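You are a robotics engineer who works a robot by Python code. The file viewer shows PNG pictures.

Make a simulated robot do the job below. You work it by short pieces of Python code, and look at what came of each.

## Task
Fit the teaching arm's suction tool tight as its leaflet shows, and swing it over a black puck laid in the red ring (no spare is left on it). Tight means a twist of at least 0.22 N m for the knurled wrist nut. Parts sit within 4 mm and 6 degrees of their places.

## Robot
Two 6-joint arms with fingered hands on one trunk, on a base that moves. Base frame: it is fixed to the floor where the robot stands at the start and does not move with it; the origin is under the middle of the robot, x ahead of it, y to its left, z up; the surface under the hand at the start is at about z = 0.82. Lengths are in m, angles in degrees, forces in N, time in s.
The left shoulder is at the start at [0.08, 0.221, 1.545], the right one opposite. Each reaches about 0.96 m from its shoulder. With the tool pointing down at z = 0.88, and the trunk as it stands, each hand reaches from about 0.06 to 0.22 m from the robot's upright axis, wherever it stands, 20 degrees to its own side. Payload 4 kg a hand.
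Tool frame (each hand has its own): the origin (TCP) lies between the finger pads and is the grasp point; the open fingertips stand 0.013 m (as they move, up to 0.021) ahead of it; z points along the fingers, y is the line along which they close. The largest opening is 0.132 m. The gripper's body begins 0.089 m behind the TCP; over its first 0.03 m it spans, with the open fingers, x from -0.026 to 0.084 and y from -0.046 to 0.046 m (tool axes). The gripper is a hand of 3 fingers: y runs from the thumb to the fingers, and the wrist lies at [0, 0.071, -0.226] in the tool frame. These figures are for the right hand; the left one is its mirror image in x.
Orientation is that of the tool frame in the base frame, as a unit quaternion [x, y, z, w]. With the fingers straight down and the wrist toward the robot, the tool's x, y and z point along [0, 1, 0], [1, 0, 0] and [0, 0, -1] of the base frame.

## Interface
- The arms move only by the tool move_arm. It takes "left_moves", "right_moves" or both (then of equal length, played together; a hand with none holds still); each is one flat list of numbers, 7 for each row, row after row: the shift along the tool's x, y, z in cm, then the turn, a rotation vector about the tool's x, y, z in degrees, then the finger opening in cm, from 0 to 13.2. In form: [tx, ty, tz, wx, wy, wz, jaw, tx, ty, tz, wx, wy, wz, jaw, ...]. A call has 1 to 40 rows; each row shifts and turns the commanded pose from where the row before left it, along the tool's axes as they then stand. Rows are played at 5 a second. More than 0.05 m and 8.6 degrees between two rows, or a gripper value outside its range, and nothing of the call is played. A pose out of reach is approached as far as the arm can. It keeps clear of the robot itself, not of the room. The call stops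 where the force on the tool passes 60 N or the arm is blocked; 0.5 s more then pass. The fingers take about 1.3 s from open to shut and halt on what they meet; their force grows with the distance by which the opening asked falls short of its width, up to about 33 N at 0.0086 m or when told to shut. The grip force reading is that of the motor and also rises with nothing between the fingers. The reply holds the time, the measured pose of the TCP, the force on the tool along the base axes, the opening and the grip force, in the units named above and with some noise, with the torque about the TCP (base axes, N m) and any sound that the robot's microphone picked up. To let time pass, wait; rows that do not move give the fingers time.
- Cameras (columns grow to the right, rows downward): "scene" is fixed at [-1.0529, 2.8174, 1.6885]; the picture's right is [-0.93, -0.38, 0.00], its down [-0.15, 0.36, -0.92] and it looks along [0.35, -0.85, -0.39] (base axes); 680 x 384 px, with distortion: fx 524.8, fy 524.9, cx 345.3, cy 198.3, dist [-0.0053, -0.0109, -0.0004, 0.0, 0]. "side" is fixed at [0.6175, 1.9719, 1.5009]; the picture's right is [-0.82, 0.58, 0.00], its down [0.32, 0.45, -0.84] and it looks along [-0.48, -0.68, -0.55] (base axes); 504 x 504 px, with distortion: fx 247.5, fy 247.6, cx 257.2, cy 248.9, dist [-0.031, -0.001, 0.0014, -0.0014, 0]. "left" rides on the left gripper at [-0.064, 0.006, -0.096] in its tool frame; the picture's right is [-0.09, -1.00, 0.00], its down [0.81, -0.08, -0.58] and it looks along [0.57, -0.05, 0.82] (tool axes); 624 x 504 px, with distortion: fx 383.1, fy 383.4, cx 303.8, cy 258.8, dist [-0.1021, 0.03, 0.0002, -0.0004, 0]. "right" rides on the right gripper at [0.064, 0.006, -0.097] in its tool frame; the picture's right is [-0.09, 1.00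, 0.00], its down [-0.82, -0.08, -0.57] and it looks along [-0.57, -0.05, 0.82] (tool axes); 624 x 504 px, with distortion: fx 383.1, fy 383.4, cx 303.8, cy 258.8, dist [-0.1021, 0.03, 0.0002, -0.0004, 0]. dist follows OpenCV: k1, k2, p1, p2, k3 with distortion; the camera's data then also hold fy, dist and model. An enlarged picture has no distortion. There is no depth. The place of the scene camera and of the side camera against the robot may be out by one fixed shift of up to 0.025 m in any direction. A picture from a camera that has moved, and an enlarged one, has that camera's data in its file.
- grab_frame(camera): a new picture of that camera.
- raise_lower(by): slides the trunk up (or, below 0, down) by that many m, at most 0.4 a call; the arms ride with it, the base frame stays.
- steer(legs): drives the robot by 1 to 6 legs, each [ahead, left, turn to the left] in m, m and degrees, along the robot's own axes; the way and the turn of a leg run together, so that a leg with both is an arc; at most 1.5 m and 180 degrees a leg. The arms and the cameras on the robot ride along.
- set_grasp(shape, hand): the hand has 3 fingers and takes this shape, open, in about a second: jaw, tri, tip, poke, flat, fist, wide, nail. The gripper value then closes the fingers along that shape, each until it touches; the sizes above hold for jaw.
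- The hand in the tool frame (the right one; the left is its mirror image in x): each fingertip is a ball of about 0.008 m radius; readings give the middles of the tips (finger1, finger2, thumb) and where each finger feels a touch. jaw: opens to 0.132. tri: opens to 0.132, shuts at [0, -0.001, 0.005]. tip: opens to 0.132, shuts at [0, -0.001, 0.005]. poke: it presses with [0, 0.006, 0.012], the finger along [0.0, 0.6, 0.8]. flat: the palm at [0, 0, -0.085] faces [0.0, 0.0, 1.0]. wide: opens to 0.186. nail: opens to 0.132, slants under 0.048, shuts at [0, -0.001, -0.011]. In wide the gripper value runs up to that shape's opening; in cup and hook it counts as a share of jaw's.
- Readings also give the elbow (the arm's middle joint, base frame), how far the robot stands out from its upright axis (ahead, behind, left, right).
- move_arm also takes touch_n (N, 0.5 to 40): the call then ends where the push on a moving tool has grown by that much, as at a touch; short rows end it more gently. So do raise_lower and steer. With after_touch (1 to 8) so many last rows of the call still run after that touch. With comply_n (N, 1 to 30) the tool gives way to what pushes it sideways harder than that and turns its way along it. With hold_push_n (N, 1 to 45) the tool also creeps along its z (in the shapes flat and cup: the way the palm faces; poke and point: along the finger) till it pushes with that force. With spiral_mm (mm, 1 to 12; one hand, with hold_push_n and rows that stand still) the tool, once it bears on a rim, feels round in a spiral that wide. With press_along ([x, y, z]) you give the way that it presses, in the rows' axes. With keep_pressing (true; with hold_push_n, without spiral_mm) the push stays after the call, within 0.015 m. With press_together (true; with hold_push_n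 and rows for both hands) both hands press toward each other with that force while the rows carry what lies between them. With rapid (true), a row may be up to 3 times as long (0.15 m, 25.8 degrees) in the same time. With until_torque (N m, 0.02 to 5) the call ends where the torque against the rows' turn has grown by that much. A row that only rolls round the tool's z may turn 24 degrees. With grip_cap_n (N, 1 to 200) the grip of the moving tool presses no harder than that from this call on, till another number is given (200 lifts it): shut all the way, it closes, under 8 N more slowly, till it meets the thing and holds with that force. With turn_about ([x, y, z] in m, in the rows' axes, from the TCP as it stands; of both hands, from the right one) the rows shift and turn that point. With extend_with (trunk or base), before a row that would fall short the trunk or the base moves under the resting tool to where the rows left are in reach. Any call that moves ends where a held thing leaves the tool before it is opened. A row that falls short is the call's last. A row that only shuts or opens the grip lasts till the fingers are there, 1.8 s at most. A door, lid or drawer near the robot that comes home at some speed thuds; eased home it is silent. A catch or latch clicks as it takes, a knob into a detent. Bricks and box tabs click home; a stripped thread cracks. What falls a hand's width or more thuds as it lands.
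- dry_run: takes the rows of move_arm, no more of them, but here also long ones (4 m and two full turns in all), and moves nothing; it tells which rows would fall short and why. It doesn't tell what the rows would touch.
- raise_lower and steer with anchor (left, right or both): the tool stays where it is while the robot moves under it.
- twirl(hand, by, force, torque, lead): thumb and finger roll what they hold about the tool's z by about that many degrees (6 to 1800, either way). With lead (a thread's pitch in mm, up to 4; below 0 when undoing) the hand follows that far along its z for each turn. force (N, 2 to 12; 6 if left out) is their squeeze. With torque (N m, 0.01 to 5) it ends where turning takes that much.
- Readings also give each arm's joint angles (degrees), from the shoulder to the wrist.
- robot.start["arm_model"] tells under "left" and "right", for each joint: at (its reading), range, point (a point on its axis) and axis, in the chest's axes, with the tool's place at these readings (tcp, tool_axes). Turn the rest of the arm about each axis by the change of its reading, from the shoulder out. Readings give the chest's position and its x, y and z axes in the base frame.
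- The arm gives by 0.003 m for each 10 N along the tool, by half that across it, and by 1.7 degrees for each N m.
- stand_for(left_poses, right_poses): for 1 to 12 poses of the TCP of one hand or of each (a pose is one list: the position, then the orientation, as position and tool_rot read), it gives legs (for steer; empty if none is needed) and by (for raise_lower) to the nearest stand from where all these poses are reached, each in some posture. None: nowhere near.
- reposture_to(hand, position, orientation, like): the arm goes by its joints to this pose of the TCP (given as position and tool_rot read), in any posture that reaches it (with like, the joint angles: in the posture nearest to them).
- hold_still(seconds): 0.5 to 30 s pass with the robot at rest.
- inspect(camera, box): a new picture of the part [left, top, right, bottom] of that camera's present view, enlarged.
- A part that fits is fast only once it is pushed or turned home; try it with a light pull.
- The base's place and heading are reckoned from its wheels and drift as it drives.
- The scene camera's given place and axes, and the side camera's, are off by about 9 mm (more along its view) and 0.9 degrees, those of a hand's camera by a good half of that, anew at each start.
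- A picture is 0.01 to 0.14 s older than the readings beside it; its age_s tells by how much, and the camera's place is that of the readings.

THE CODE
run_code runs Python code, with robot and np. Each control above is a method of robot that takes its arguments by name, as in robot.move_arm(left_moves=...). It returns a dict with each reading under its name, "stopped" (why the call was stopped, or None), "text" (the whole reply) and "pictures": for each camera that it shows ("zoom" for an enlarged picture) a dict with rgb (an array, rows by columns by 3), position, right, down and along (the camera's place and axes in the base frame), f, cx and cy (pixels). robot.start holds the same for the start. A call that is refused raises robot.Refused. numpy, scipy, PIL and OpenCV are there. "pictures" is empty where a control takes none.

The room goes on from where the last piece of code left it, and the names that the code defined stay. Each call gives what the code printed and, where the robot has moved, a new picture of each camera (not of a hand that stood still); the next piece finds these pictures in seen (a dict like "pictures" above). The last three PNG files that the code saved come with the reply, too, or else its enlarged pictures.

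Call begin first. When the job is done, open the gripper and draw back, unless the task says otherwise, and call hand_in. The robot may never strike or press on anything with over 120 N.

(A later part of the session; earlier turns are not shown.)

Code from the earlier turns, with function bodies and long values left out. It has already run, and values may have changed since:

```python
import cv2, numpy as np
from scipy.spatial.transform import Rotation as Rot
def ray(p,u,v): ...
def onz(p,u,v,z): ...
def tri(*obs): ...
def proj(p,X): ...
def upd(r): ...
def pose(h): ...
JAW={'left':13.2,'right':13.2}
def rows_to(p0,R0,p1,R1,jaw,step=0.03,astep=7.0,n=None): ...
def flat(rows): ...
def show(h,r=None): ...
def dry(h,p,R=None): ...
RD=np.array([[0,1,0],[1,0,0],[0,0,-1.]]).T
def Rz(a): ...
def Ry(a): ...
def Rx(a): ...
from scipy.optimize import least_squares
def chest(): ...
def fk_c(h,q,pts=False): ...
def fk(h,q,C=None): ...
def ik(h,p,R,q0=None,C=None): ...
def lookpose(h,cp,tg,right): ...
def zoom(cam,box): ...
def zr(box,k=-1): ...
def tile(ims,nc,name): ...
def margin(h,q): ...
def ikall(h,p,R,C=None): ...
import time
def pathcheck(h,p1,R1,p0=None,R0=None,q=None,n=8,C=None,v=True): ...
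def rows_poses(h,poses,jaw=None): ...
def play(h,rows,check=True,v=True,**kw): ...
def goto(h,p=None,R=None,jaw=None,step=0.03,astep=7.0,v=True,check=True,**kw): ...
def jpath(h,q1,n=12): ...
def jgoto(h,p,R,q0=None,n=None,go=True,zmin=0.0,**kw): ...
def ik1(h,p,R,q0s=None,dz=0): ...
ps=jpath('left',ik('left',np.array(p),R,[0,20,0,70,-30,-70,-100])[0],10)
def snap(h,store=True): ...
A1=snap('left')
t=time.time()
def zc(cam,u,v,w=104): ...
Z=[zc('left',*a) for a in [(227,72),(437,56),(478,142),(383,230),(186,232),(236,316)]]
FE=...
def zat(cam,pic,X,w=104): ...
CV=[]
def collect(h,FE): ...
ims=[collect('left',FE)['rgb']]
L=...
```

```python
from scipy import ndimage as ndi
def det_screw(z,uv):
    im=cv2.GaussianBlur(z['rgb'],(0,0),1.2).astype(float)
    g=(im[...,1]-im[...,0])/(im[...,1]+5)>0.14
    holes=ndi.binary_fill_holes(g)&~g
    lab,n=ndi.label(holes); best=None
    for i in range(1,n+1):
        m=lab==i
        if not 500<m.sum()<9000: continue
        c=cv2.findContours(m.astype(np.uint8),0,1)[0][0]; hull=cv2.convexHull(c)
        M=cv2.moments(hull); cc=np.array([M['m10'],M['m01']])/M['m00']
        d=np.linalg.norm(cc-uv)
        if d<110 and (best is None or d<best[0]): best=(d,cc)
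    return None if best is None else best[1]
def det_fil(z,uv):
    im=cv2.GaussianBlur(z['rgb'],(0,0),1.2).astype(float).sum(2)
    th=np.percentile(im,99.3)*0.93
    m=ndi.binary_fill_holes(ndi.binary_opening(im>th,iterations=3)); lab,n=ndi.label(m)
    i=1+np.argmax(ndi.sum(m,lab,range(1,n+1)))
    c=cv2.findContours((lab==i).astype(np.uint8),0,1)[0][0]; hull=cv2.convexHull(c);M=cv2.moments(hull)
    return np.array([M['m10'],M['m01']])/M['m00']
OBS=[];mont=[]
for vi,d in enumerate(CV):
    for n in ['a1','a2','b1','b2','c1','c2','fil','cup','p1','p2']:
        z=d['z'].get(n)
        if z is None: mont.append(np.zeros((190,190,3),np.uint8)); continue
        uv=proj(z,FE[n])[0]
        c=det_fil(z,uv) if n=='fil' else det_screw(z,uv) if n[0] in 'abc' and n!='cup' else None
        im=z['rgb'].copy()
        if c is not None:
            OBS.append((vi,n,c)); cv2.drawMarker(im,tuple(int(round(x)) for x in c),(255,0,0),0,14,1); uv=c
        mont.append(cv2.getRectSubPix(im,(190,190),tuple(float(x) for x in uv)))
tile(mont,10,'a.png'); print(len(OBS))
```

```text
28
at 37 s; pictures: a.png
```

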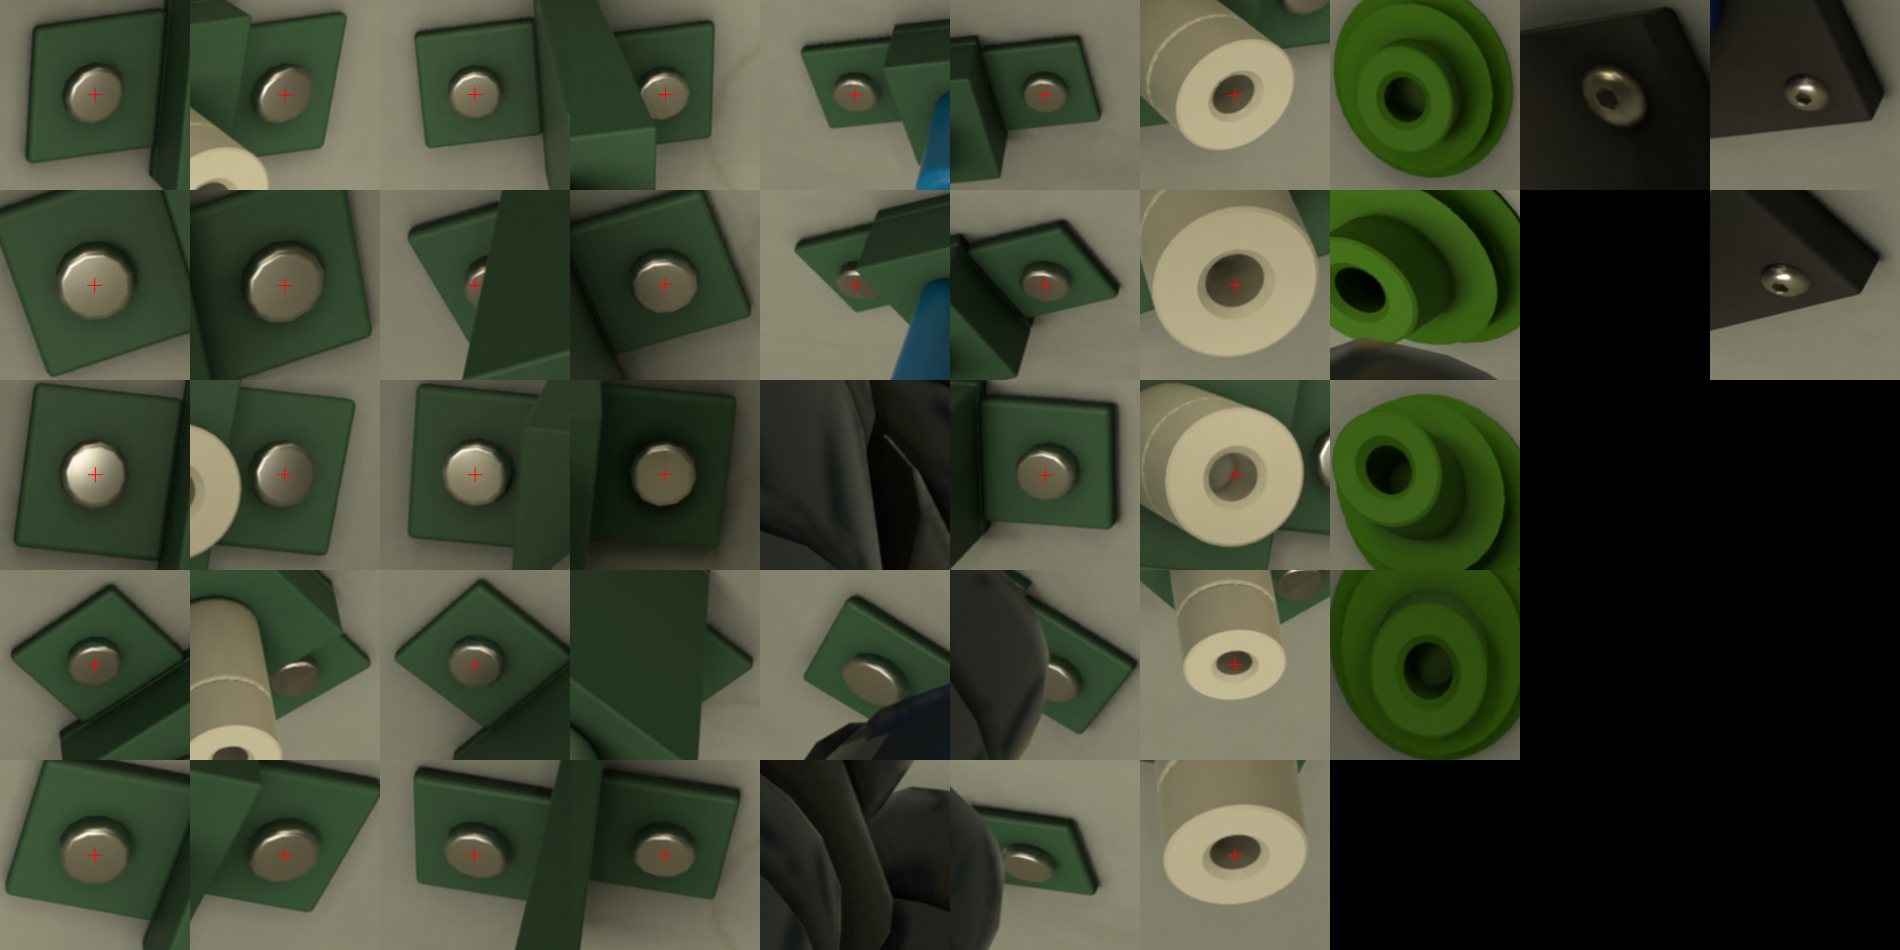

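```python
OBS=[o for o in OBS if (o[0],o[1]) not in [(1,'b1'),(1,'c1')]]
def addman(vi,n,px,py,col):
    z=CV[vi]['z'][n]; uv=proj(z,FE[n])[0]; OBS.append((vi,n,uv+np.array([px-col*190-94.5,py-vi*190-94.5])))
addman(0,'cup',1405,98,7);addman(1,'cup',1360,290,7);addman(2,'cup',1388,469,7);addman(3,'cup',1428,670,7)
addman(3,'c1',872,678,4);addman(4,'c2',1028,862,5);addman(3,'a2',297,678,1)
COR={'left':np.zeros(6),'right':np.zeros(6)}
def fix(p,h,c=None):
    c=COR[h] if c is None else c
    Rc=np.stack([p['right'],p['down'],p['along']],1); Rc=Rot.from_matrix(Rc).as_matrix()
    q=dict(p); q['position']=np.array(p['position'])+Rc@c[:3]
    R2=Rc@Rot.from_rotvec(c[3:]).as_matrix(); q['right'],q['down'],q['along']=R2.T
    return q
def bundle(OBS,FE,free=('left',)):
    names=sorted({o[1] for o in OBS}); k=6*len(free)
    def cors(x):
        c=dict(COR)
        for i,h in enumerate(free): c[h]=x[6*i:6*i+6]
        return c
    def f(x):
        c=cors(x); X=dict(zip(names,x[k:].reshape(-1,3))); r=[]
        for vi,n,uv in OBS:
            d=CV[vi]; z=fix(d['z'][n],d['h'],c[d['h']]); r+=list((proj(z,X[n])[0]-uv)/1.5)
        for h in free: r+=list(c[h][:3]/0.005)+list(c[h][3:]/0.01)
        return np.array(r)
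    x0=np.r_[np.concatenate([COR[h] for h in free]),np.concatenate([FE[n] for n in names])]
    print('rms0',np.sqrt(np.mean(f(x0)**2)))
    s=least_squares(f,x0,x_scale=0.001,loss='soft_l1')
    cov=np.linalg.inv(s.jac.T@s.jac); sd=np.sqrt(np.diag(cov))
    print('rms px',1.5*np.sqrt(np.mean(s.fun[:-k]**2)))
    for i,h in enumerate(free): print(h,'t mm',s.x[6*i:6*i+3]*1000,'rot deg',np.degrees(s.x[6*i+3:6*i+6]),'sd',sd[6*i:6*i+3]*1000,np.degrees(sd[6*i+3:6*i+6]))
    X=dict(zip(names,s.x[k:].reshape(-1,3)))
    return cors(s.x),X,s.fun[:-k].reshape(-1,2)*1.5
c,X,res=bundle(OBS,FE)
for n in X: print(n,X[n])
for o,r_ in zip(OBS,res): print(o[0],o[1],r_.round(1),end=' | ')
```

```text
rms0 10.675918840115045
rms px 2.2235775293739075
left t mm [ 4.7998 -4.3847  7.8971] rot deg [ 0.2702 -0.3446 -0.38  ] sd [0.6233 0.779  0.6044] [0.1174 0.1019 0.1091]
a1 [0.7078 0.9817 0.8241]
a2 [0.7143 1.0407 0.8238]
b1 [0.7652 0.8722 0.8245]
b2 [0.7725 0.9392 0.8242]
c1 [0.8671 0.6779 0.8197]
c2 [0.8698 0.7325 0.8228]
cup [0.5965 0.7971 0.8362]
fil [0.711  1.0112 0.8665]
0 a1 [-0.3 -0.9] | 0 a2 [-0.3 -1. ] | 0 b1 [-0.4 -0.4] | 0 b2 [-0.9  0.2] | 0 c1 [-0.3  0.9] | 0 c2 [-2.6 -0.1] | 0 fil [ 0.1 -2.5] | 1 a1 [-0.8  4.9] | 1 a2 [-0.8  4.1] | 1 b2 [-0.3  6.3] | 1 c2 [-0.3  6.3] | 1 fil [-1.2  2.1] | 2 a1 [ 1.  -0.3] | 2 a2 [ 1.9 -0.3] | 2 b1 [-0.8 -0.9] | 2 b2 [ 0.3 -0.5] | 2 c2 [ 0.3 -0.4] | 2 fil [0.6 0.3] | 3 a1 [-2.5  0.8] | 3 b1 [-1.9  1.4] | 3 fil [-2.3  1.3] | 4 a1 [ 1.7 -1.7] | 4 a2 [ 1.4 -2.1] | 4 b1 [ 3.7 -0.2] | 4 b2 [ 2.9 -1.1] | 4 fil [ 1.6 -1.8] | 0 cup [ 0.4 -4. ] | 1 cup [-0.1  2.2] | 2 cup [ 2.5 -0.9] | 3 cup [-7.  -0.1] | 3 c1 [ 0.5 -0.4] | 4 c2 [ 4.9 -0.6] | 3 a2 [-3.3  1. ] |
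at 37 s; pictures: none, as the robot has not moved
```

```python
COR=c; FE.update(X)
QR=[0,20,0,70,30,-70,100]
jgoto('right',[0.58,0.22,1.06],Rz(105)@RD,q0=QR,go=False)
ps=jpath('right',ik('right',np.array([0.58,0.22,1.06]),Rz(105)@RD,QR)[0],8)
for a,b in ps: print(a,b[:,2])
```

```text
Traceback (most recent call last):
  File "code24", line 4, in <module>
    jgoto('right',[0.58,0.22,1.06],Rz(105)@RD,q0=QR,go=False)
    ~~~~~^^^^^^^^^^^^^^^^^^^^^^^^^^^^^^^^^^^^^^^^^^^^^^^^^^^^
  File "code12", line 6, in jgoto
    if e>0.05: raise RuntimeError(f'ik {q} {e}')
               ^^^^^^^^^^^^^^^^^^^^^^^^^^^^^^^^^
RuntimeError: ik [ 23.7 -34.4   0.  122.   44.6 -27.3 172. ] 22.881
at 37 s; pictures: none, as the robot has not moved
```

```python
QL=QR=[0,20,0,70,-30,-70,-100]
jgoto('right',[0.58,0.22,1.06],Rz(105)@RD,q0=QR,go=False)
ps=jpath('right',ik('right',np.array([0.58,0.22,1.06]),Rz(105)@RD,QR)[0],8)
for a,b in ps: print(a,b[:,2])
```

```text
q [ -19.5    3.1    0.   112.3  -42.5 -108.2 -108.3] path min [0.58   0.0282 1.0532] max [0.6955 0.22   1.1058]
[0.6941 0.0507 1.1013] [ 0.8945 -0.1833 -0.4077]
[0.6963 0.0899 1.0909] [ 0.864  -0.0387 -0.5021]
[0.6904 0.1256 1.0792] [ 0.7853  0.0769 -0.6143]
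[0.6775 0.1561 1.0679] [ 0.6652  0.1519 -0.7311]
[0.6588 0.1808 1.059 ] [ 0.514   0.1798 -0.8387]
[0.636  0.1995 1.0541] [ 0.3442  0.16   -0.9252]
[0.6108 0.2129 1.0543] [ 0.1683  0.097  -0.9809]
[0.5846 0.222  1.0605] [-0.0018 -0.0007 -1.    ]
at 37 s; pictures: none, as the robot has not moved
```

```python
jgoto('right',[0.58,0.22,1.06],Rz(105)@RD,q0=QR)
B1=snap('right')
```

```text
q [ -19.5    3.1    0.   112.3  -42.5 -108.2 -108.3] path min [0.58   0.0282 1.0532] max [0.6955 0.22   1.1058]
right t 44.3 pos [0.5804, 0.221, 1.0583] rot [-0.128, 0.992, -0.001, -0.002] F [0.4, 0.0, -0.3] T [-0.02, 0.05, 0.03] open 0.132 grip 0.2 J [-19.5, 2.4, 0.0, 113.0, -42.6, -108.4, -108.1] stopped None
at 44 s; pictures: scene, right, side
```

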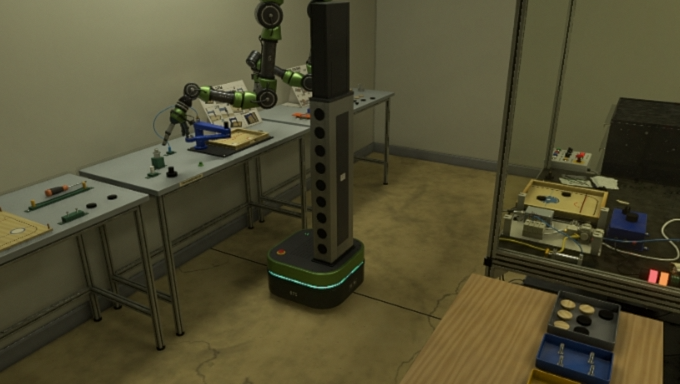

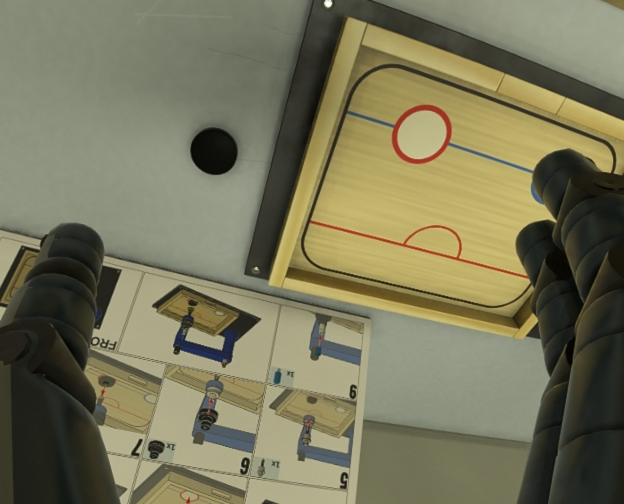

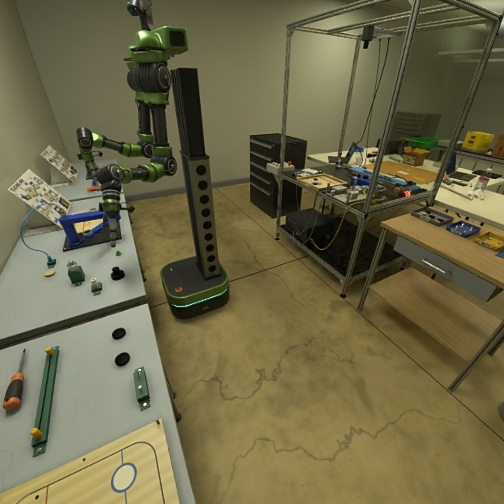

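```python
FR={n:onz(B1,*uv,z) for n,uv,z in [('red',(422,133),.835),('s1',(328,3),.833),('s3',(255,269),.833),('j1',(405,245),.835),('j2',(459,259),.835),('lc',(371,319),.825),('puck',(214,151),.83)]}
FR['blue']=FR['red']+np.array([0.018,0.14,0])
print(FR)
ims=[collect('right',FR)['rgb']]
L=[([0.60,0.27,1.00],Rz(135)@Rx(8)@RD),([0.64,0.30,1.02],Rz(110)@Rx(22)@RD),([0.56,0.33,0.98],Rz(75)@Rx(-5)@RD),([0.52,0.22,0.96],Rz(110)@Rx(-15)@RD),([0.58,0.12,0.97],Rz(150)@RD)]
for p,R in L:
    print(R[:,2]); jgoto('right',p,R,go=False)
```

```text
{'red': array([0.5935, 0.3239, 0.835 ]), 's1': array([0.514 , 0.2271, 0.833 ]), 's3': array([0.7605, 0.1983, 0.833 ]), 'j1': array([0.7046, 0.344 , 0.835 ]), 'j2': array([0.7117, 0.4058, 0.835 ]), 'lc': array([0.818, 0.341, 0.825]), 'puck': array([0.6404, 0.1505, 0.83  ]), 'blue': array([0.6115, 0.4639, 0.835 ])}
[-0.0984 -0.0984 -0.9903]
q [ -26.5    4.6    0.    99.9  -38.9  -91.4 -123.4] path min [0.5918 0.2449 1.    ] max [0.6    0.27   1.0294]
[-0.352  -0.1281 -0.9272]
q [ -27.3   26.     0.    71.   -43.6 -112.6 -108.9] path min [0.5927 0.2318 1.02  ] max [0.64   0.3    1.0474]
[ 0.0842 -0.0226 -0.9962]
Traceback (most recent call last):
  File "code27", line 8, in <module>
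    print(R[:,2]); jgoto('right',p,R,go=False)
                   ~~~~~^^^^^^^^^^^^^^^^^^^^^^
  File "code12", line 6, in jgoto
    if e>0.05: raise RuntimeError(f'ik {q} {e}')
               ^^^^^^^^^^^^^^^^^^^^^^^^^^^^^^^^^
RuntimeError: ik [ -33.9    2.9    0.    97.3  -36.  -115.   -59.3] 2.55
at 44 s; pictures: 123_zoom.png, 124_zoom.png, 125_zoom.png
```

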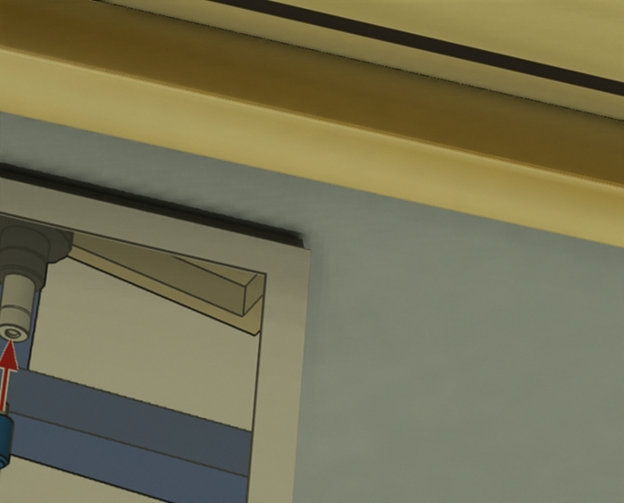

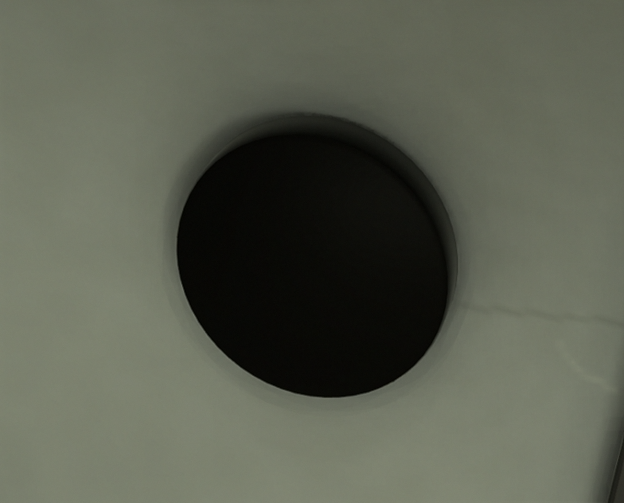

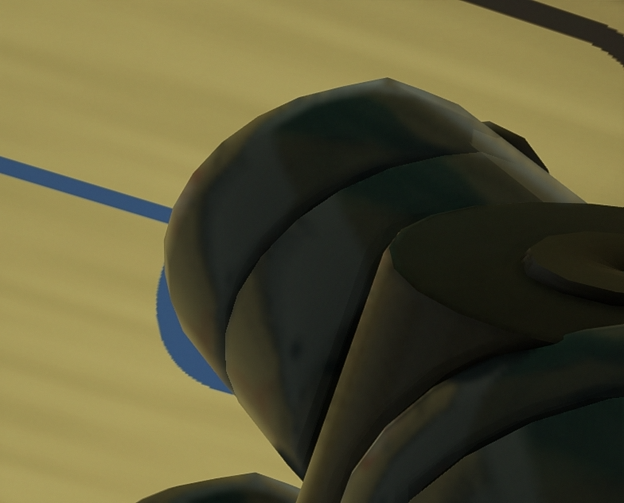

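```python
L=[([0.60,0.27,1.00],Rz(135)@Rx(8)@RD),([0.64,0.30,1.02],Rz(115)@Rx(22)@RD),([0.57,0.33,0.95],Rz(80)@Rx(-8)@RD),([0.52,0.24,0.96],Rz(110)@Rx(-15)@RD),([0.58,0.14,0.97],Rz(150)@RD)]
for p,R in L:
    try: jgoto('right',p,R,zmin=0.93)
    except RuntimeError as e: print(e); continue
    ims.append(collect('right',FR)['rgb'])
tile(ims,3,'a.png')
```

```text
q [ -26.5    4.6    0.    99.9  -38.9  -91.4 -123.4] path min [0.5918 0.2449 1.    ] max [0.6    0.27   1.0294]
right t 46.2 pos [0.5999, 0.2703, 0.9999] rot [-0.384, 0.921, -0.024, -0.061] F [-0.5, -0.3, -0.5] T [-0.01, 0.01, 0.02] open 0.132 grip 0.0 J [-26.3, 3.6, 0.0, 101.4, -38.5, -91.2, -123.6] stopped None
q [ -28.    24.8    0.    72.9  -44.4 -110.1 -112.7] path min [0.6115 0.2771 0.9977] max [0.64 0.3  1.02]
right t 47.5 pos [0.6417, 0.2986, 1.0211] rot [-0.211, 0.958, -0.044, -0.187] F [-0.6, 0.5, 0.4] T [-0.01, -0.01, 0.01] open 0.132 grip 0.2 J [-28.1, 24.2, 0.0, 74.1, -44.9, -110.6, -113.0] stopped None
q [ -35.7    4.9    0.    91.   -38.  -113.7  -57.9] path min [0.57   0.3061 0.95  ] max [0.6338 0.3307 1.0092]
right t 49.8 pos [0.5702, 0.3284, 0.9491] rot [0.086, 0.994, -0.006, 0.067] F [-1.1, -0.4, 0.4] T [-0.02, -0.01, -0.02] open 0.132 grip 0.0 J [-35.6, 4.4, 0.0, 91.9, -38.1, -114.0, -58.3] stopped None
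q [-24.8 -17.8   0.  114.2 -40.  -82.6 -85.7] path min [0.52   0.24   0.9433] max [0.5631 0.3098 0.96  ]
right t 51.5 pos [0.5196, 0.24, 0.9585] rot [-0.171, 0.976, 0.021, 0.131] F [-0.1, -0.3, 0.2] T [-0.01, -0.01, -0.02] open 0.132 grip 0.0 J [-25.3, -18.7, 0.0, 114.9, -40.4, -82.4, -84.7] stopped None
q [  -1.7   -7.7    0.   108.3  -17.7  -64.7 -152.3] path min [0.5227 0.14   0.9555] max [0.58   0.2368 0.97  ]
right t 54.3 pos [0.5792, 0.1407, 0.9725] rot [-0.499, 0.866, 0.001, 0.0] F [-0.3, 0.7, 0.8] T [0.01, 0.03, 0.02] open 0.132 grip 0.1 J [-1.6, -8.4, 0.0, 109.5, -17.5, -65.1, -152.3] stopped None
at 54 s; pictures: scene, right, side, a.png
```

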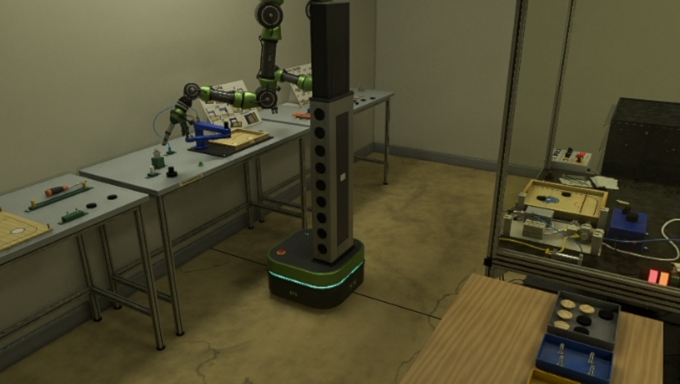

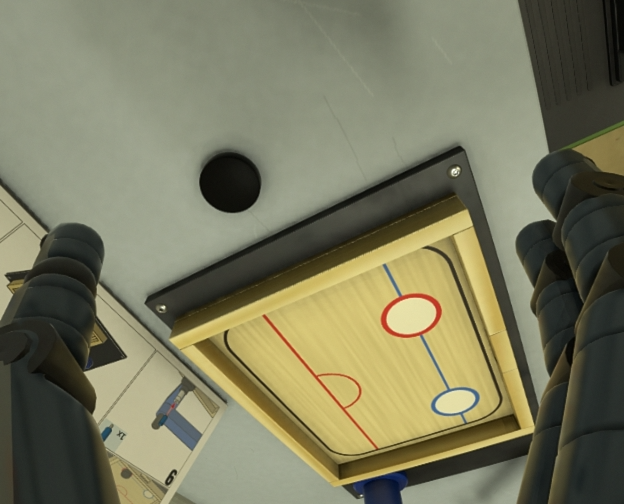

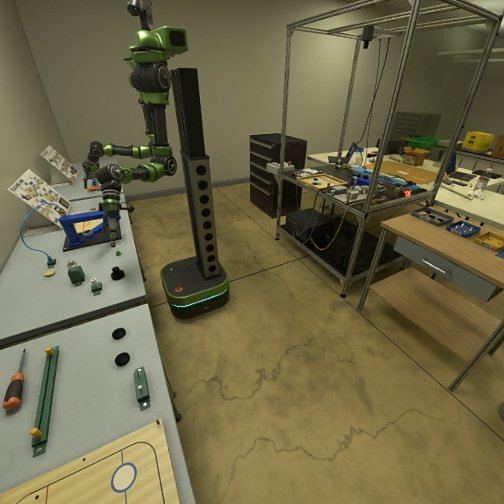

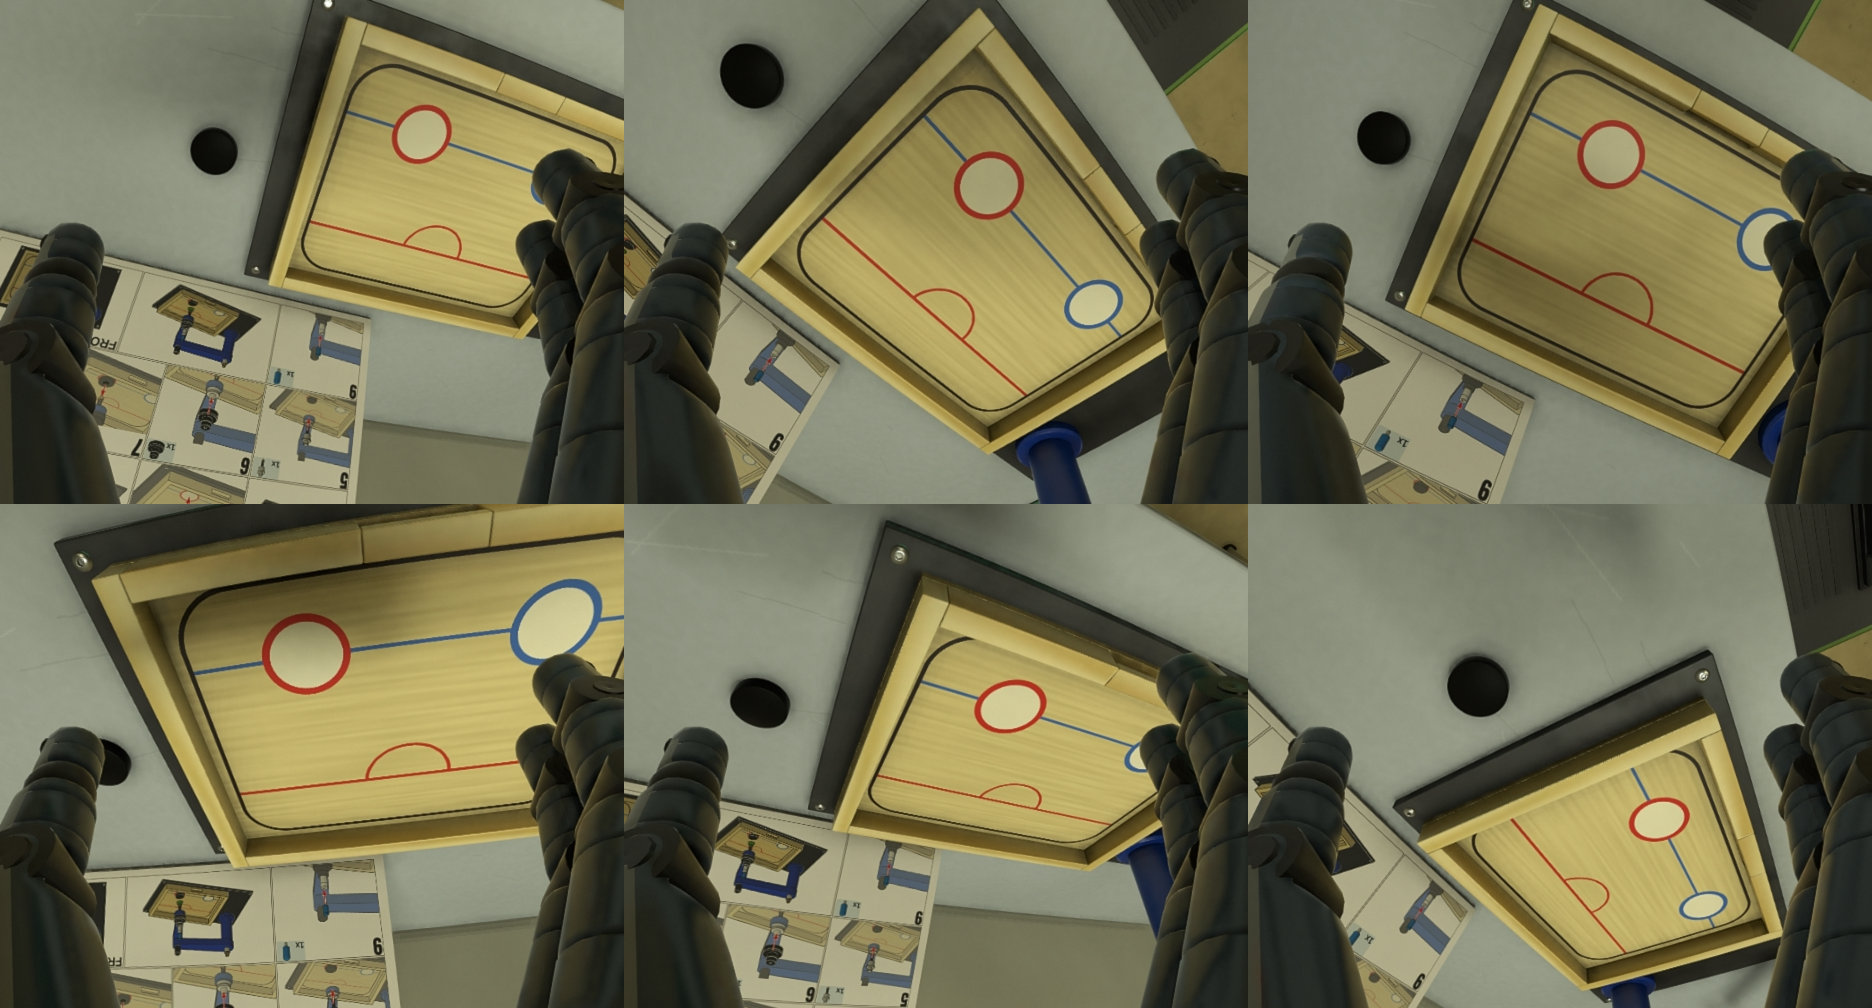

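```python
def rays(p,uv):
    uv=np.asarray(uv,float).reshape(-1,2); fx=p['f'];fy=p.get('fy',fx)
    if 'dist' in p:
        K=np.array([[fx,0,p['cx']],[0,fy,p['cy']],[0,0,1.]])
        xy=cv2.undistortPointsIter(uv[:,None,:],K,np.array(p['dist'],float),None,None,(3,100,1e-9))[:,0]
    else: xy=(uv-[p['cx'],p['cy']])/[fx,fy]
    d=xy[:,:1]*p['right']+xy[:,1:]*p['down']+p['along']
    return d/np.linalg.norm(d,axis=1,keepdims=True)
def onzs(p,uv,z):
    d=rays(p,uv); return p['position']+d*((z-p['position'][2])/d[:,2])[:,None]
def circfit(P):
    P=P[:,:2];A=np.c_[2*P,np.ones(len(P))];s=np.linalg.lstsq(A,(P**2).sum(1),rcond=None)[0]
    x0=np.r_[s[:2],np.sqrt(s[2]+s[:2]@s[:2])]
    s=least_squares(lambda x:(np.linalg.norm(P-x[:2],axis=1)-x[2])*1000,x0,loss='cauchy',f_scale=0.15,x_scale=0.001)
    return s.x,np.median(np.abs(s.fun))
def det_ring(z,col,zz=0.835):
    im=cv2.GaussianBlur(z['rgb'],(0,0),1.0).astype(float)
    m=(im[...,0]-im[...,1])/(im[...,0]+5)>0.3 if col=='red' else (im[...,2]-im[...,0])>8
    holes=ndi.binary_fill_holes(m)&~m; lab,n=ndi.label(holes)
    if n==0: return None
    a=ndi.sum(holes,lab,range(1,n+1)); i=1+np.argmax(a)
    if a.max()<5000: return None
    c=cv2.findContours((lab==i).astype(np.uint8),0,1)[0][0][:,0]
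    x,e=circfit(onzs(z,c,zz)); print(col,x,round(e,3))
    return proj(z,[x[0],x[1],zz])[0]
mont=[];CTR={}
NR=['s1','s3','j1','j2','lc']
for vi,d in enumerate(CV):
    if d['h']!='right': continue
    for n in('red','blue'):
        if n in d['z']:
            c=det_ring(d['z'][n],n)
            if c is not None: OBS.append((vi,n,c))
    for n in NR:
        z=d['z'].get(n)
        if z is None: mont.append(np.zeros((300,300,3),np.uint8)); continue
        uv=np.round(proj(z,FR[n])[0])+0.5; CTR[vi,n]=uv
        mont.append(cv2.getRectSubPix(z['rgb'],(300,300),tuple(float(x) for x in uv)))
tile(mont,5,'a.png')
```

```text
red [0.5955 0.3243 0.0209] 0.048
red [0.5948 0.3215 0.021 ] 0.044
blue [0.6112 0.4633 0.021 ] 0.049
red [0.5939 0.3224 0.0211] 0.047
red [0.596  0.3247 0.0209] 0.045
red [0.5941 0.323  0.0208] 0.055
red [0.596  0.3222 0.0209] 0.05
blue [0.6122 0.4634 0.0209] 0.066
at 54 s; pictures: a.png
```

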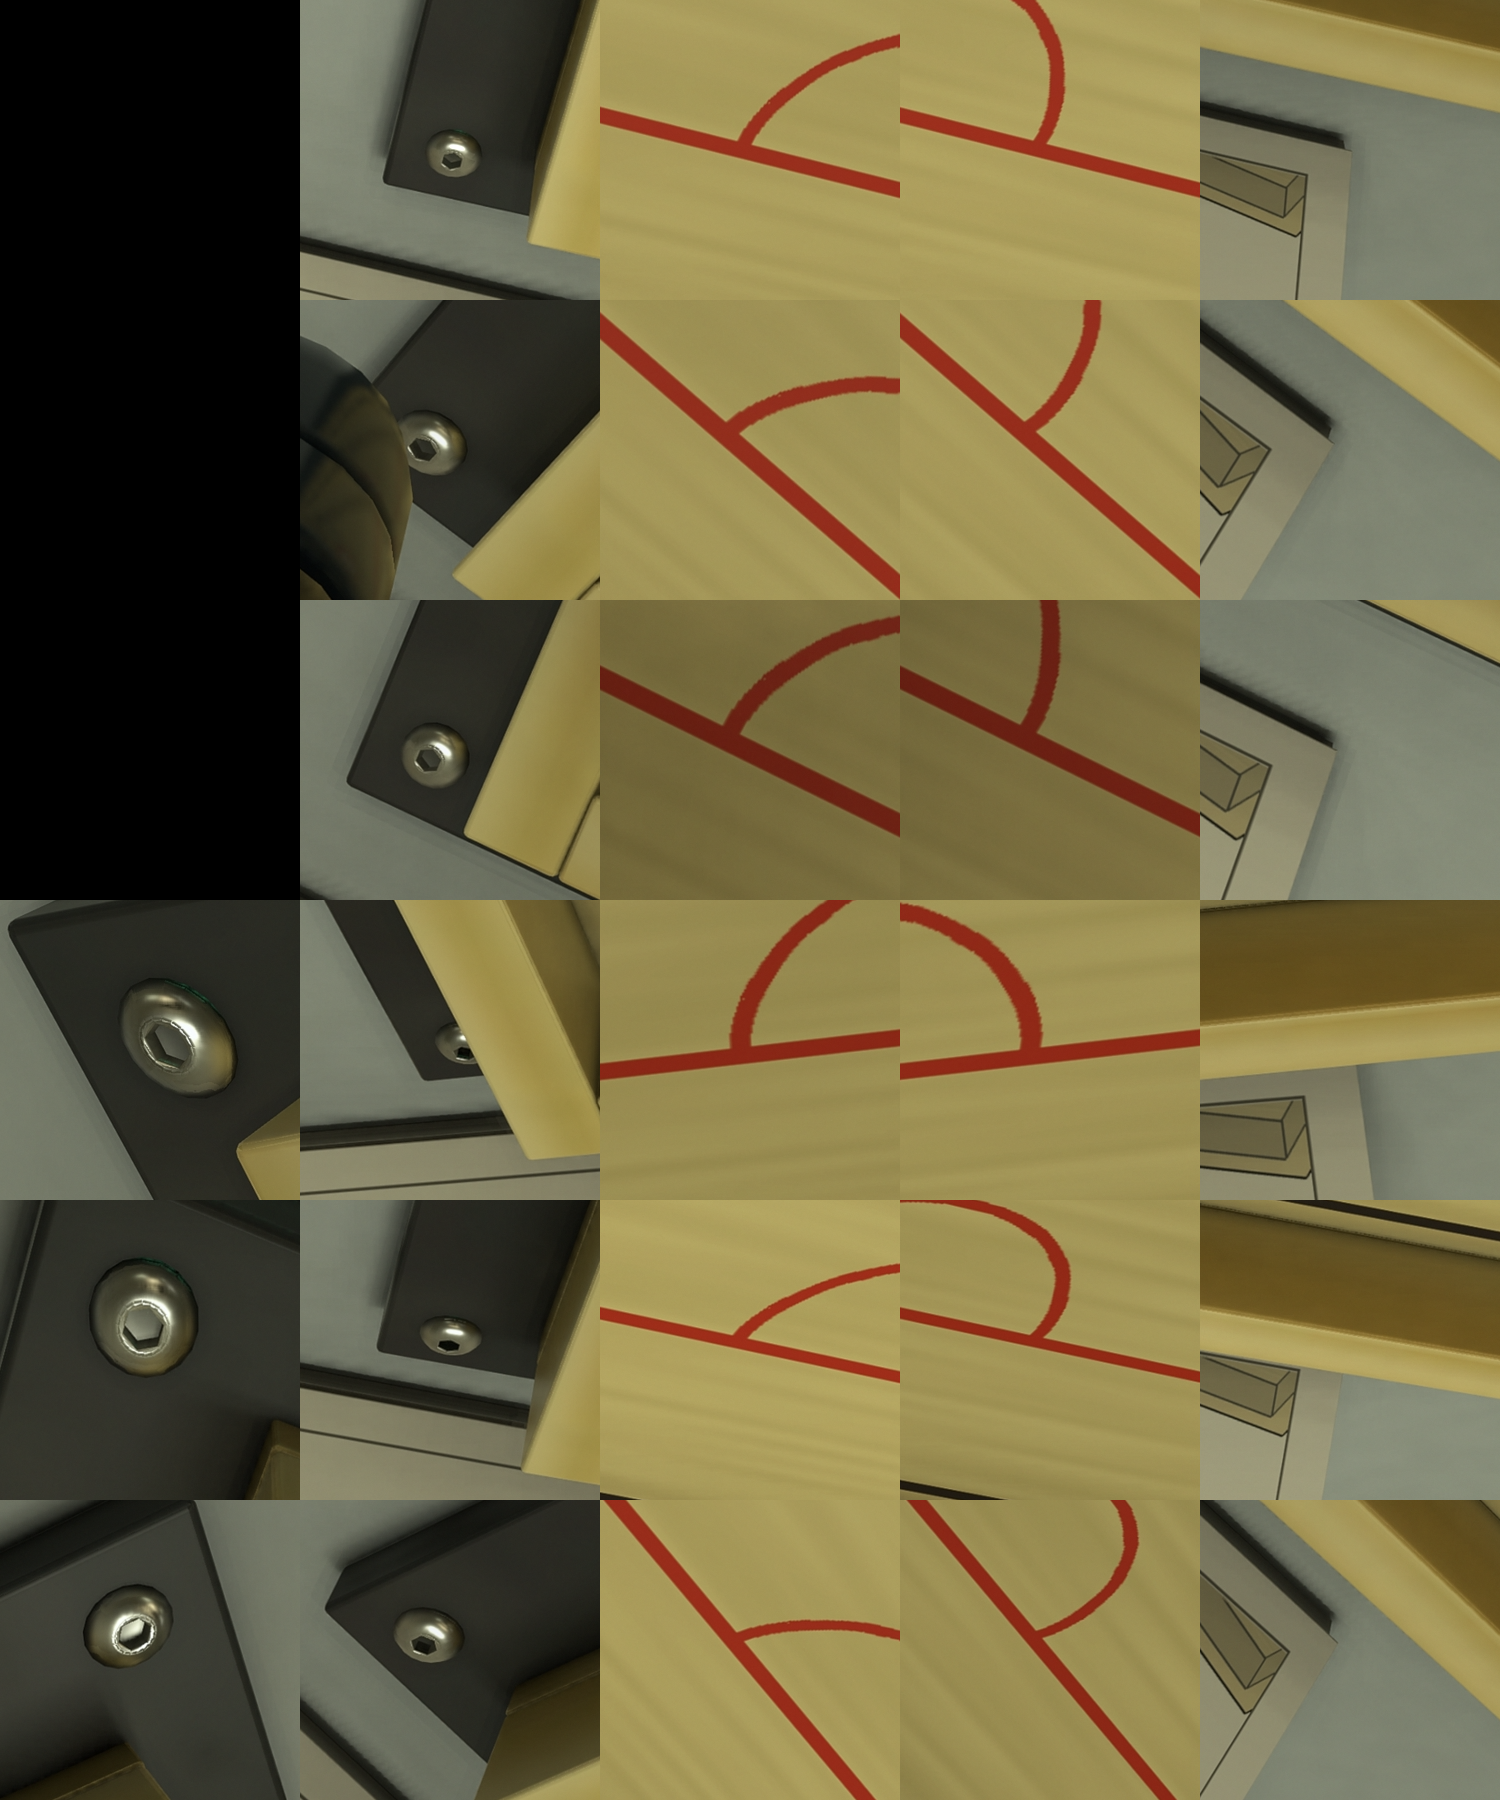

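```python
RV=[vi for vi,d in enumerate(CV) if d['h']=='right']
man={'s1':{3:(166,1045),4:(143,1326),5:(134,1633)},
's3':{0:(452,160),1:(423,449),2:(428,759),3:(464,1051),4:(448,1345),5:(423,1645)},
'j1':{0:(741,151),1:(727,434),2:(727,742),3:(741,1055),4:(736,1342),5:(734,1641)},
'j2':{0:(1038,149),1:(1024,433),2:(1025,739),3:(1031,1056),4:(1033,1342),5:(1031,1639)},
'lc':{0:(1307,175),1:(1270,450),2:(1271,766),3:(1304,1097),4:(1299,1370),5:(1289,1652)}}
for n,dd in man.items():
    for row,(px,py) in dd.items():
        vi=RV[row]; OBS.append((vi,n,CTR[vi,n]+np.array([px-NR.index(n)*300-149.5,py-row*300-149.5])))
FA={**FE,**FR}
OR=[o for o in OBS if CV[o[0]]['h']=='right']
c,X,res=bundle(OR,FA,free=('right',))
for n in X: print(n,X[n])
for o,r_ in zip(OR,res): print(o[0],o[1],r_.round(1),end=' | ')
```

```text
rms0 14.555617569856777
rms px 2.8292168595324565
right t mm [-1.3415  2.5648  5.1388] rot deg [ 0.0049 -0.0505 -0.2365] sd [0.6826 0.7274 1.0515] [0.1052 0.1008 0.0976]
blue [0.6148 0.4621 0.8345]
j1 [0.7069 0.3401 0.8358]
j2 [0.7137 0.4    0.8356]
lc [0.8223 0.3299 0.8308]
red [0.5991 0.3218 0.8354]
s1 [0.519  0.2259 0.8318]
s3 [0.7656 0.1982 0.8324]
5 red [ 0.9 -3.8] | 6 red [-1.   1.1] | 6 blue [-0.3  0.3] | 7 red [2.  7.9] | 8 red [-2.4 -3.2] | 9 red [-2.1  5.2] | 10 red [ 0.5 -0.2] | 10 blue [ 0.5 -0.2] | 8 s1 [ 0.4 -1.5] | 9 s1 [-0.7 10.5] | 10 s1 [ 0.5 -1.3] | 5 s3 [-0.4 -5.1] | 6 s3 [ 3.5 -1. ] | 7 s3 [9.5 1.5] | 8 s3 [-0.4  2. ] | 9 s3 [-0.7  3.3] | 10 s3 [-1.4 -0.6] | 5 j1 [ 0.4 -5.3] | 6 j1 [-0.6 -0.5] | 7 j1 [ 3.3 -0.2] | 8 j1 [ 0.4 -0. ] | 9 j1 [-1.   4.4] | 10 j1 [-1.7 -0.2] | 5 j2 [-1.3 -3.3] | 6 j2 [-0.1 -1.5] | 7 j2 [0.9 1.3] | 8 j2 [1.  0.1] | 9 j2 [-1.9  3.8] | 10 j2 [ 1.  -0.3] | 5 lc [-1.5 -3.1] | 6 lc [ 1.6 -2.4] | 7 lc [4.  0.2] | 8 lc [1.2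 0.8] | 9 lc [-1.8  3.7] | 10 lc [-2.8  0.1] |
at 54 s; pictures: none, as the robot has not moved
```

```python
COR=c; FR.update(X)
TH=np.linspace(0,2*np.pi,73)
def circ(c,r,ax=None):
    c=np.array(c,float)
    if ax is None: return c+r*np.c_[np.cos(TH),np.sin(TH),0*TH]
    ax=np.array(ax,float)/np.linalg.norm(ax); a=np.cross(ax,[0.3,1,0.1]);a/=np.linalg.norm(a);b=np.cross(ax,a)
    return c+r*(np.cos(TH)[:,None]*a+np.sin(TH)[:,None]*b)
def over(z,curves,gain=1.0,col=(255,0,0)):
    im=np.ascontiguousarray((255*np.clip(z['rgb']/255.,0,1)**(1/gain)).astype(np.uint8))
    for C in curves:
        uv=proj(z,C)
        for u,v in uv[::2] if len(uv)>10 else uv:
            if abs(u)<5000 and abs(v)<5000: cv2.circle(im,(int(round(u*16)),int(round(v*16))),16 if len(uv)>10 else 48,col,-1,cv2.LINE_AA,4)
    return im
def silh_res(z,pts,circles):
    uv=np.vstack([proj(z,circ(*c)) for c in circles]).astype(np.float32)
    hull=cv2.convexHull(uv)[:,0].astype(float)
    from scipy.spatial import ConvexHull
    uv=np.vstack([proj(z,circ(*c)) for c in circles]); eq=ConvexHull(uv).equations
    return (pts@eq[:,:2].T+eq[:,2]).max(1)
Zs=[];Ps=[]
for k in (0,1,2,4,5):
    z=fix(CV[RV[k]]['z']['puck'],'right'); g=cv2.GaussianBlur(z['rgb'],(0,0),1.0).astype(float).mean(2)
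    m=g<np.median(g)*0.62; lab,n=ndi.label(m); i=lab[int(proj(z,FR['puck'])[0][1]),int(proj(z,FR['puck'])[0][0])]
    cc=cv2.findContours((lab==i).astype(np.uint8),0,1)[0][0][::8,0].astype(float); Zs.append(z);Ps.append(cc)
f=lambda x:np.concatenate([silh_res(z,p,[((x[0],x[1],x[2]),x[4]),((x[0],x[1],x[3]),x[4])]) for z,p in zip(Zs,Ps)])
s=least_squares(f,[0.645,0.15,0.82,0.83,0.02],x_scale=0.001,loss='soft_l1'); print(s.x,np.median(abs(s.fun)))
PUCK=s.x
tile([over(z,[circ((s.x[0],s.x[1],s.x[2]),s.x[4]),circ((s.x[0],s.x[1],s.x[3]),s.x[4])],1.5) for z in Zs],3,'a.png')
```

```text
[0.6464 0.1489 0.8191 0.8289 0.0206] 2.3055033773784075
at 54 s; pictures: a.png
```

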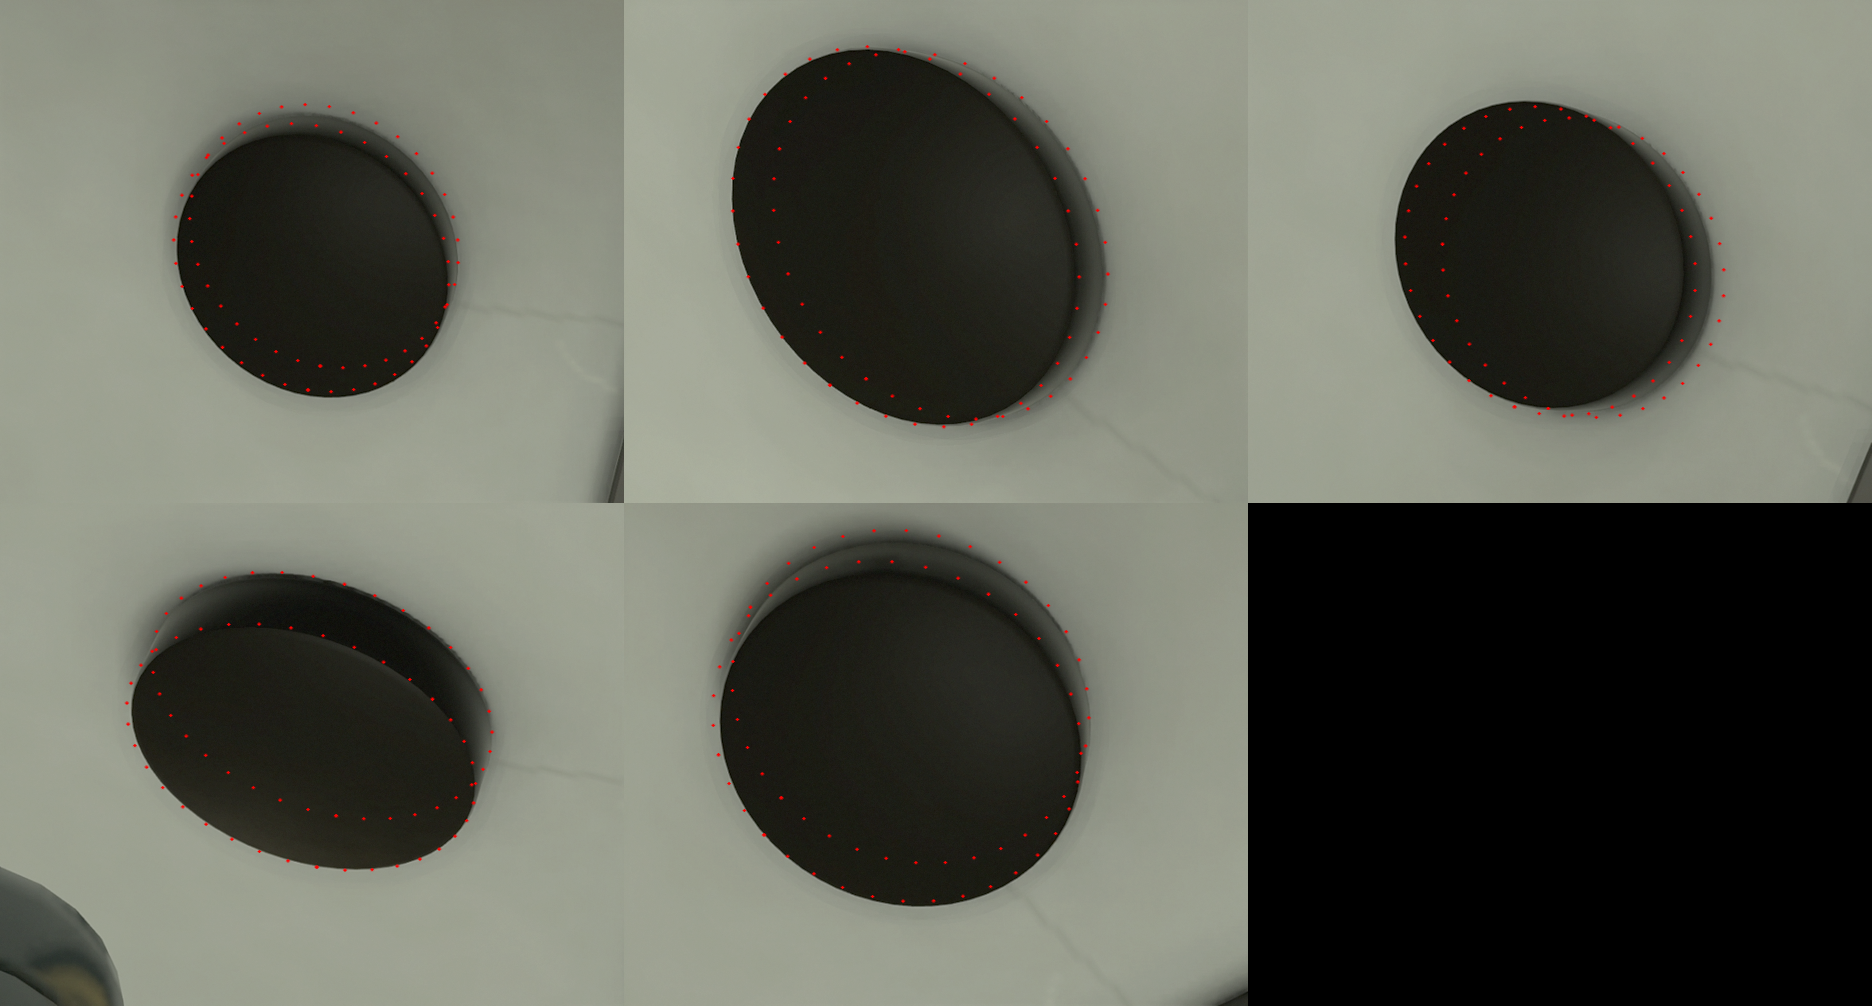

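```python
def setj(h,j,n=1,v=False,**kw):
    JAW[h]=j; r=upd(robot.move_arm(**{h+'_moves':[0,0,0,0,0,0,j]*n},**kw))
    if v: print(h,j,'open',r[h+'_opening'],'grip',r[h+'_grip_force'],r[h+'_fingertips'],'F',r[h+'_ft_force'],{k:x for k,x in r.items() if 'touch' in k},r['stopped'])
    return r
ims=[]
for sh in('jaw','tri','tip','nail'):
    r=upd(robot.set_grasp(shape=sh,hand='right')); print(sh)
    for j in(9,6,4,2.5,1.2):
        r=setj('right',j,v=True)
        if j in(4,1.2): ims.append(snap('right',False)['rgb'])
    setj('right',13.2)
upd(robot.set_grasp(shape='jaw',hand='right'))
tile([cv2.resize(i,None,fx=.75,fy=.75,interpolation=cv2.INTER_AREA) for i in ims],4,'a.png')
```

```text
jaw
right 9 open 0.0879 grip 0.1 [[0.0118, 0.0528, 0.0055], [-0.0126, 0.0521, 0.0053], [0.0, -0.0539, 0.0043]] F [-0.2, -0.5, 0.1] {} None
right 6 open 0.0591 grip 0.0 [[0.0109, 0.0371, 0.0063], [-0.0118, 0.0382, 0.0056], [-0.0003, -0.0378, 0.0036]] F [0.3, -0.1, 1.0] {} None
right 4 open 0.0384 grip 0.0 [[0.012, 0.0286, 0.0041], [-0.0117, 0.0277, 0.0045], [-0.0001, -0.0279, 0.0043]] F [0.3, 0.2, -0.4] {} None
right 2.5 open 0.0246 grip 0.1 [[0.0123, 0.0195, 0.0061], [-0.012, 0.0204, 0.0044], [0.0002, -0.0215, 0.004]] F [1.5, -0.7, -0.6] {} None
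right 1.2 open 0.0113 grip 0.1 [[0.0119, 0.0126, 0.0047], [-0.012, 0.0126, 0.0047], [0.0002, -0.0137, 0.0027]] F [-1.5, -0.2, 0.0] {} None
tri
right 9 open 0.0907 grip 0.1 [[0.0121, 0.0525, 0.0044], [-0.0116, 0.0526, 0.0054], [0.0001, -0.0543, 0.0043]] F [0.0, -0.6, -0.2] {} None
right 6 open 0.0596 grip 0.1 [[0.0117, 0.0381, 0.0053], [-0.0116, 0.0382, 0.0046], [0.0001, -0.039, 0.0039]] F [0.7, -0.1, 0.3] {} None
right 4 open 0.0403 grip 0.1 [[0.0116, 0.0279, 0.0051], [-0.012, 0.0282, 0.0053], [0.0001, -0.0264, 0.004]] F [0.1, 0.5, -0.1] {} None
right 2.5 open 0.0238 grip 0.1 [[0.0119, 0.0166, 0.0046], [-0.0127, 0.0175, 0.0038], [0.0002, -0.0157, 0.0023]] F [0.5, -0.1, 0.2] {} None
right 1.2 open 0.013 grip 0.1 [[0.0113, 0.0145, 0.0055], [-0.0119, 0.0146, 0.0052], [0.0004, -0.0146, 0.0028]] F [-0.6, -1.3, 0.3] {} None
tip
right 9 open 0.0908 grip 0.1 [[0.0115, 0.0523, 0.0055], [-0.0119, 0.0524, 0.0065], [0.0007, -0.0526, 0.0052]] F [0.5, -0.1, -1.0] {} None
right 6 open 0.0591 grip 0.1 [[0.0121, 0.0369, 0.0056], [-0.0118, 0.0366, 0.0046], [-0.0001, -0.0378, 0.0044]] F [-0.1, -0.6, 0.5] {} None
right 4 open 0.039 grip 0.1 [[0.0124, 0.0276, 0.0045], [-0.0124, 0.0275, 0.0056], [0.0009, -0.0286, 0.0037]] F [0.3, 0.5, 0.4] {} None
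right 2.5 open 0.0231 grip 0.0 [[0.0119, 0.0192, 0.0042], [-0.0124, 0.0191, 0.0046], [-0.0004, -0.0184, 0.0033]] F [0.0, -0.2, -0.1] {} None
right 1.2 open 0.0143 grip 0.1 [[0.0109, 0.0129, 0.0036], [-0.0124, 0.0132, 0.0043], [-0.0004, -0.0126, 0.0033]] F [-0.2, -1.1, 0.2] {} None
nail
right 9 open 0.0909 grip 0.1 [[0.0121, 0.0527, 0.0066], [-0.0122, 0.0529, 0.0053], [-0.0001, -0.0527, 0.0047]] F [0.7, 0.2, -0.1] {} None
right 6 open 0.061 grip 0.0 [[0.0118, 0.036, -0.0013], [-0.012, 0.0365, -0.0021], [0.0004, -0.0363, -0.003]] F [0.5, -0.4, 0.5] {} None
right 4 open 0.039 grip 0.1 [[0.0124, 0.0268, -0.0112], [-0.0121, 0.0275, -0.0102], [0.0001, -0.0286, -0.0119]] F [-0.8, 0.0, -0.1] {} None
right 2.5 open 0.0249 grip 0.2 [[0.0118, 0.0211, -0.0102], [-0.0123, 0.021, -0.0112], [-0.0001, -0.0211, -0.0116]] F [-0.5, 1.5, 0.0] {} None
right 1.2 open 0.0126 grip 0.0 [[0.012, 0.0138, -0.0109], [-0.0121, 0.0139, -0.0107], [0.0001, -0.0147, -0.0122]] F [0.1, -0.6, 0.7] {} None
at 90 s; pictures: scene, side, a.png
```

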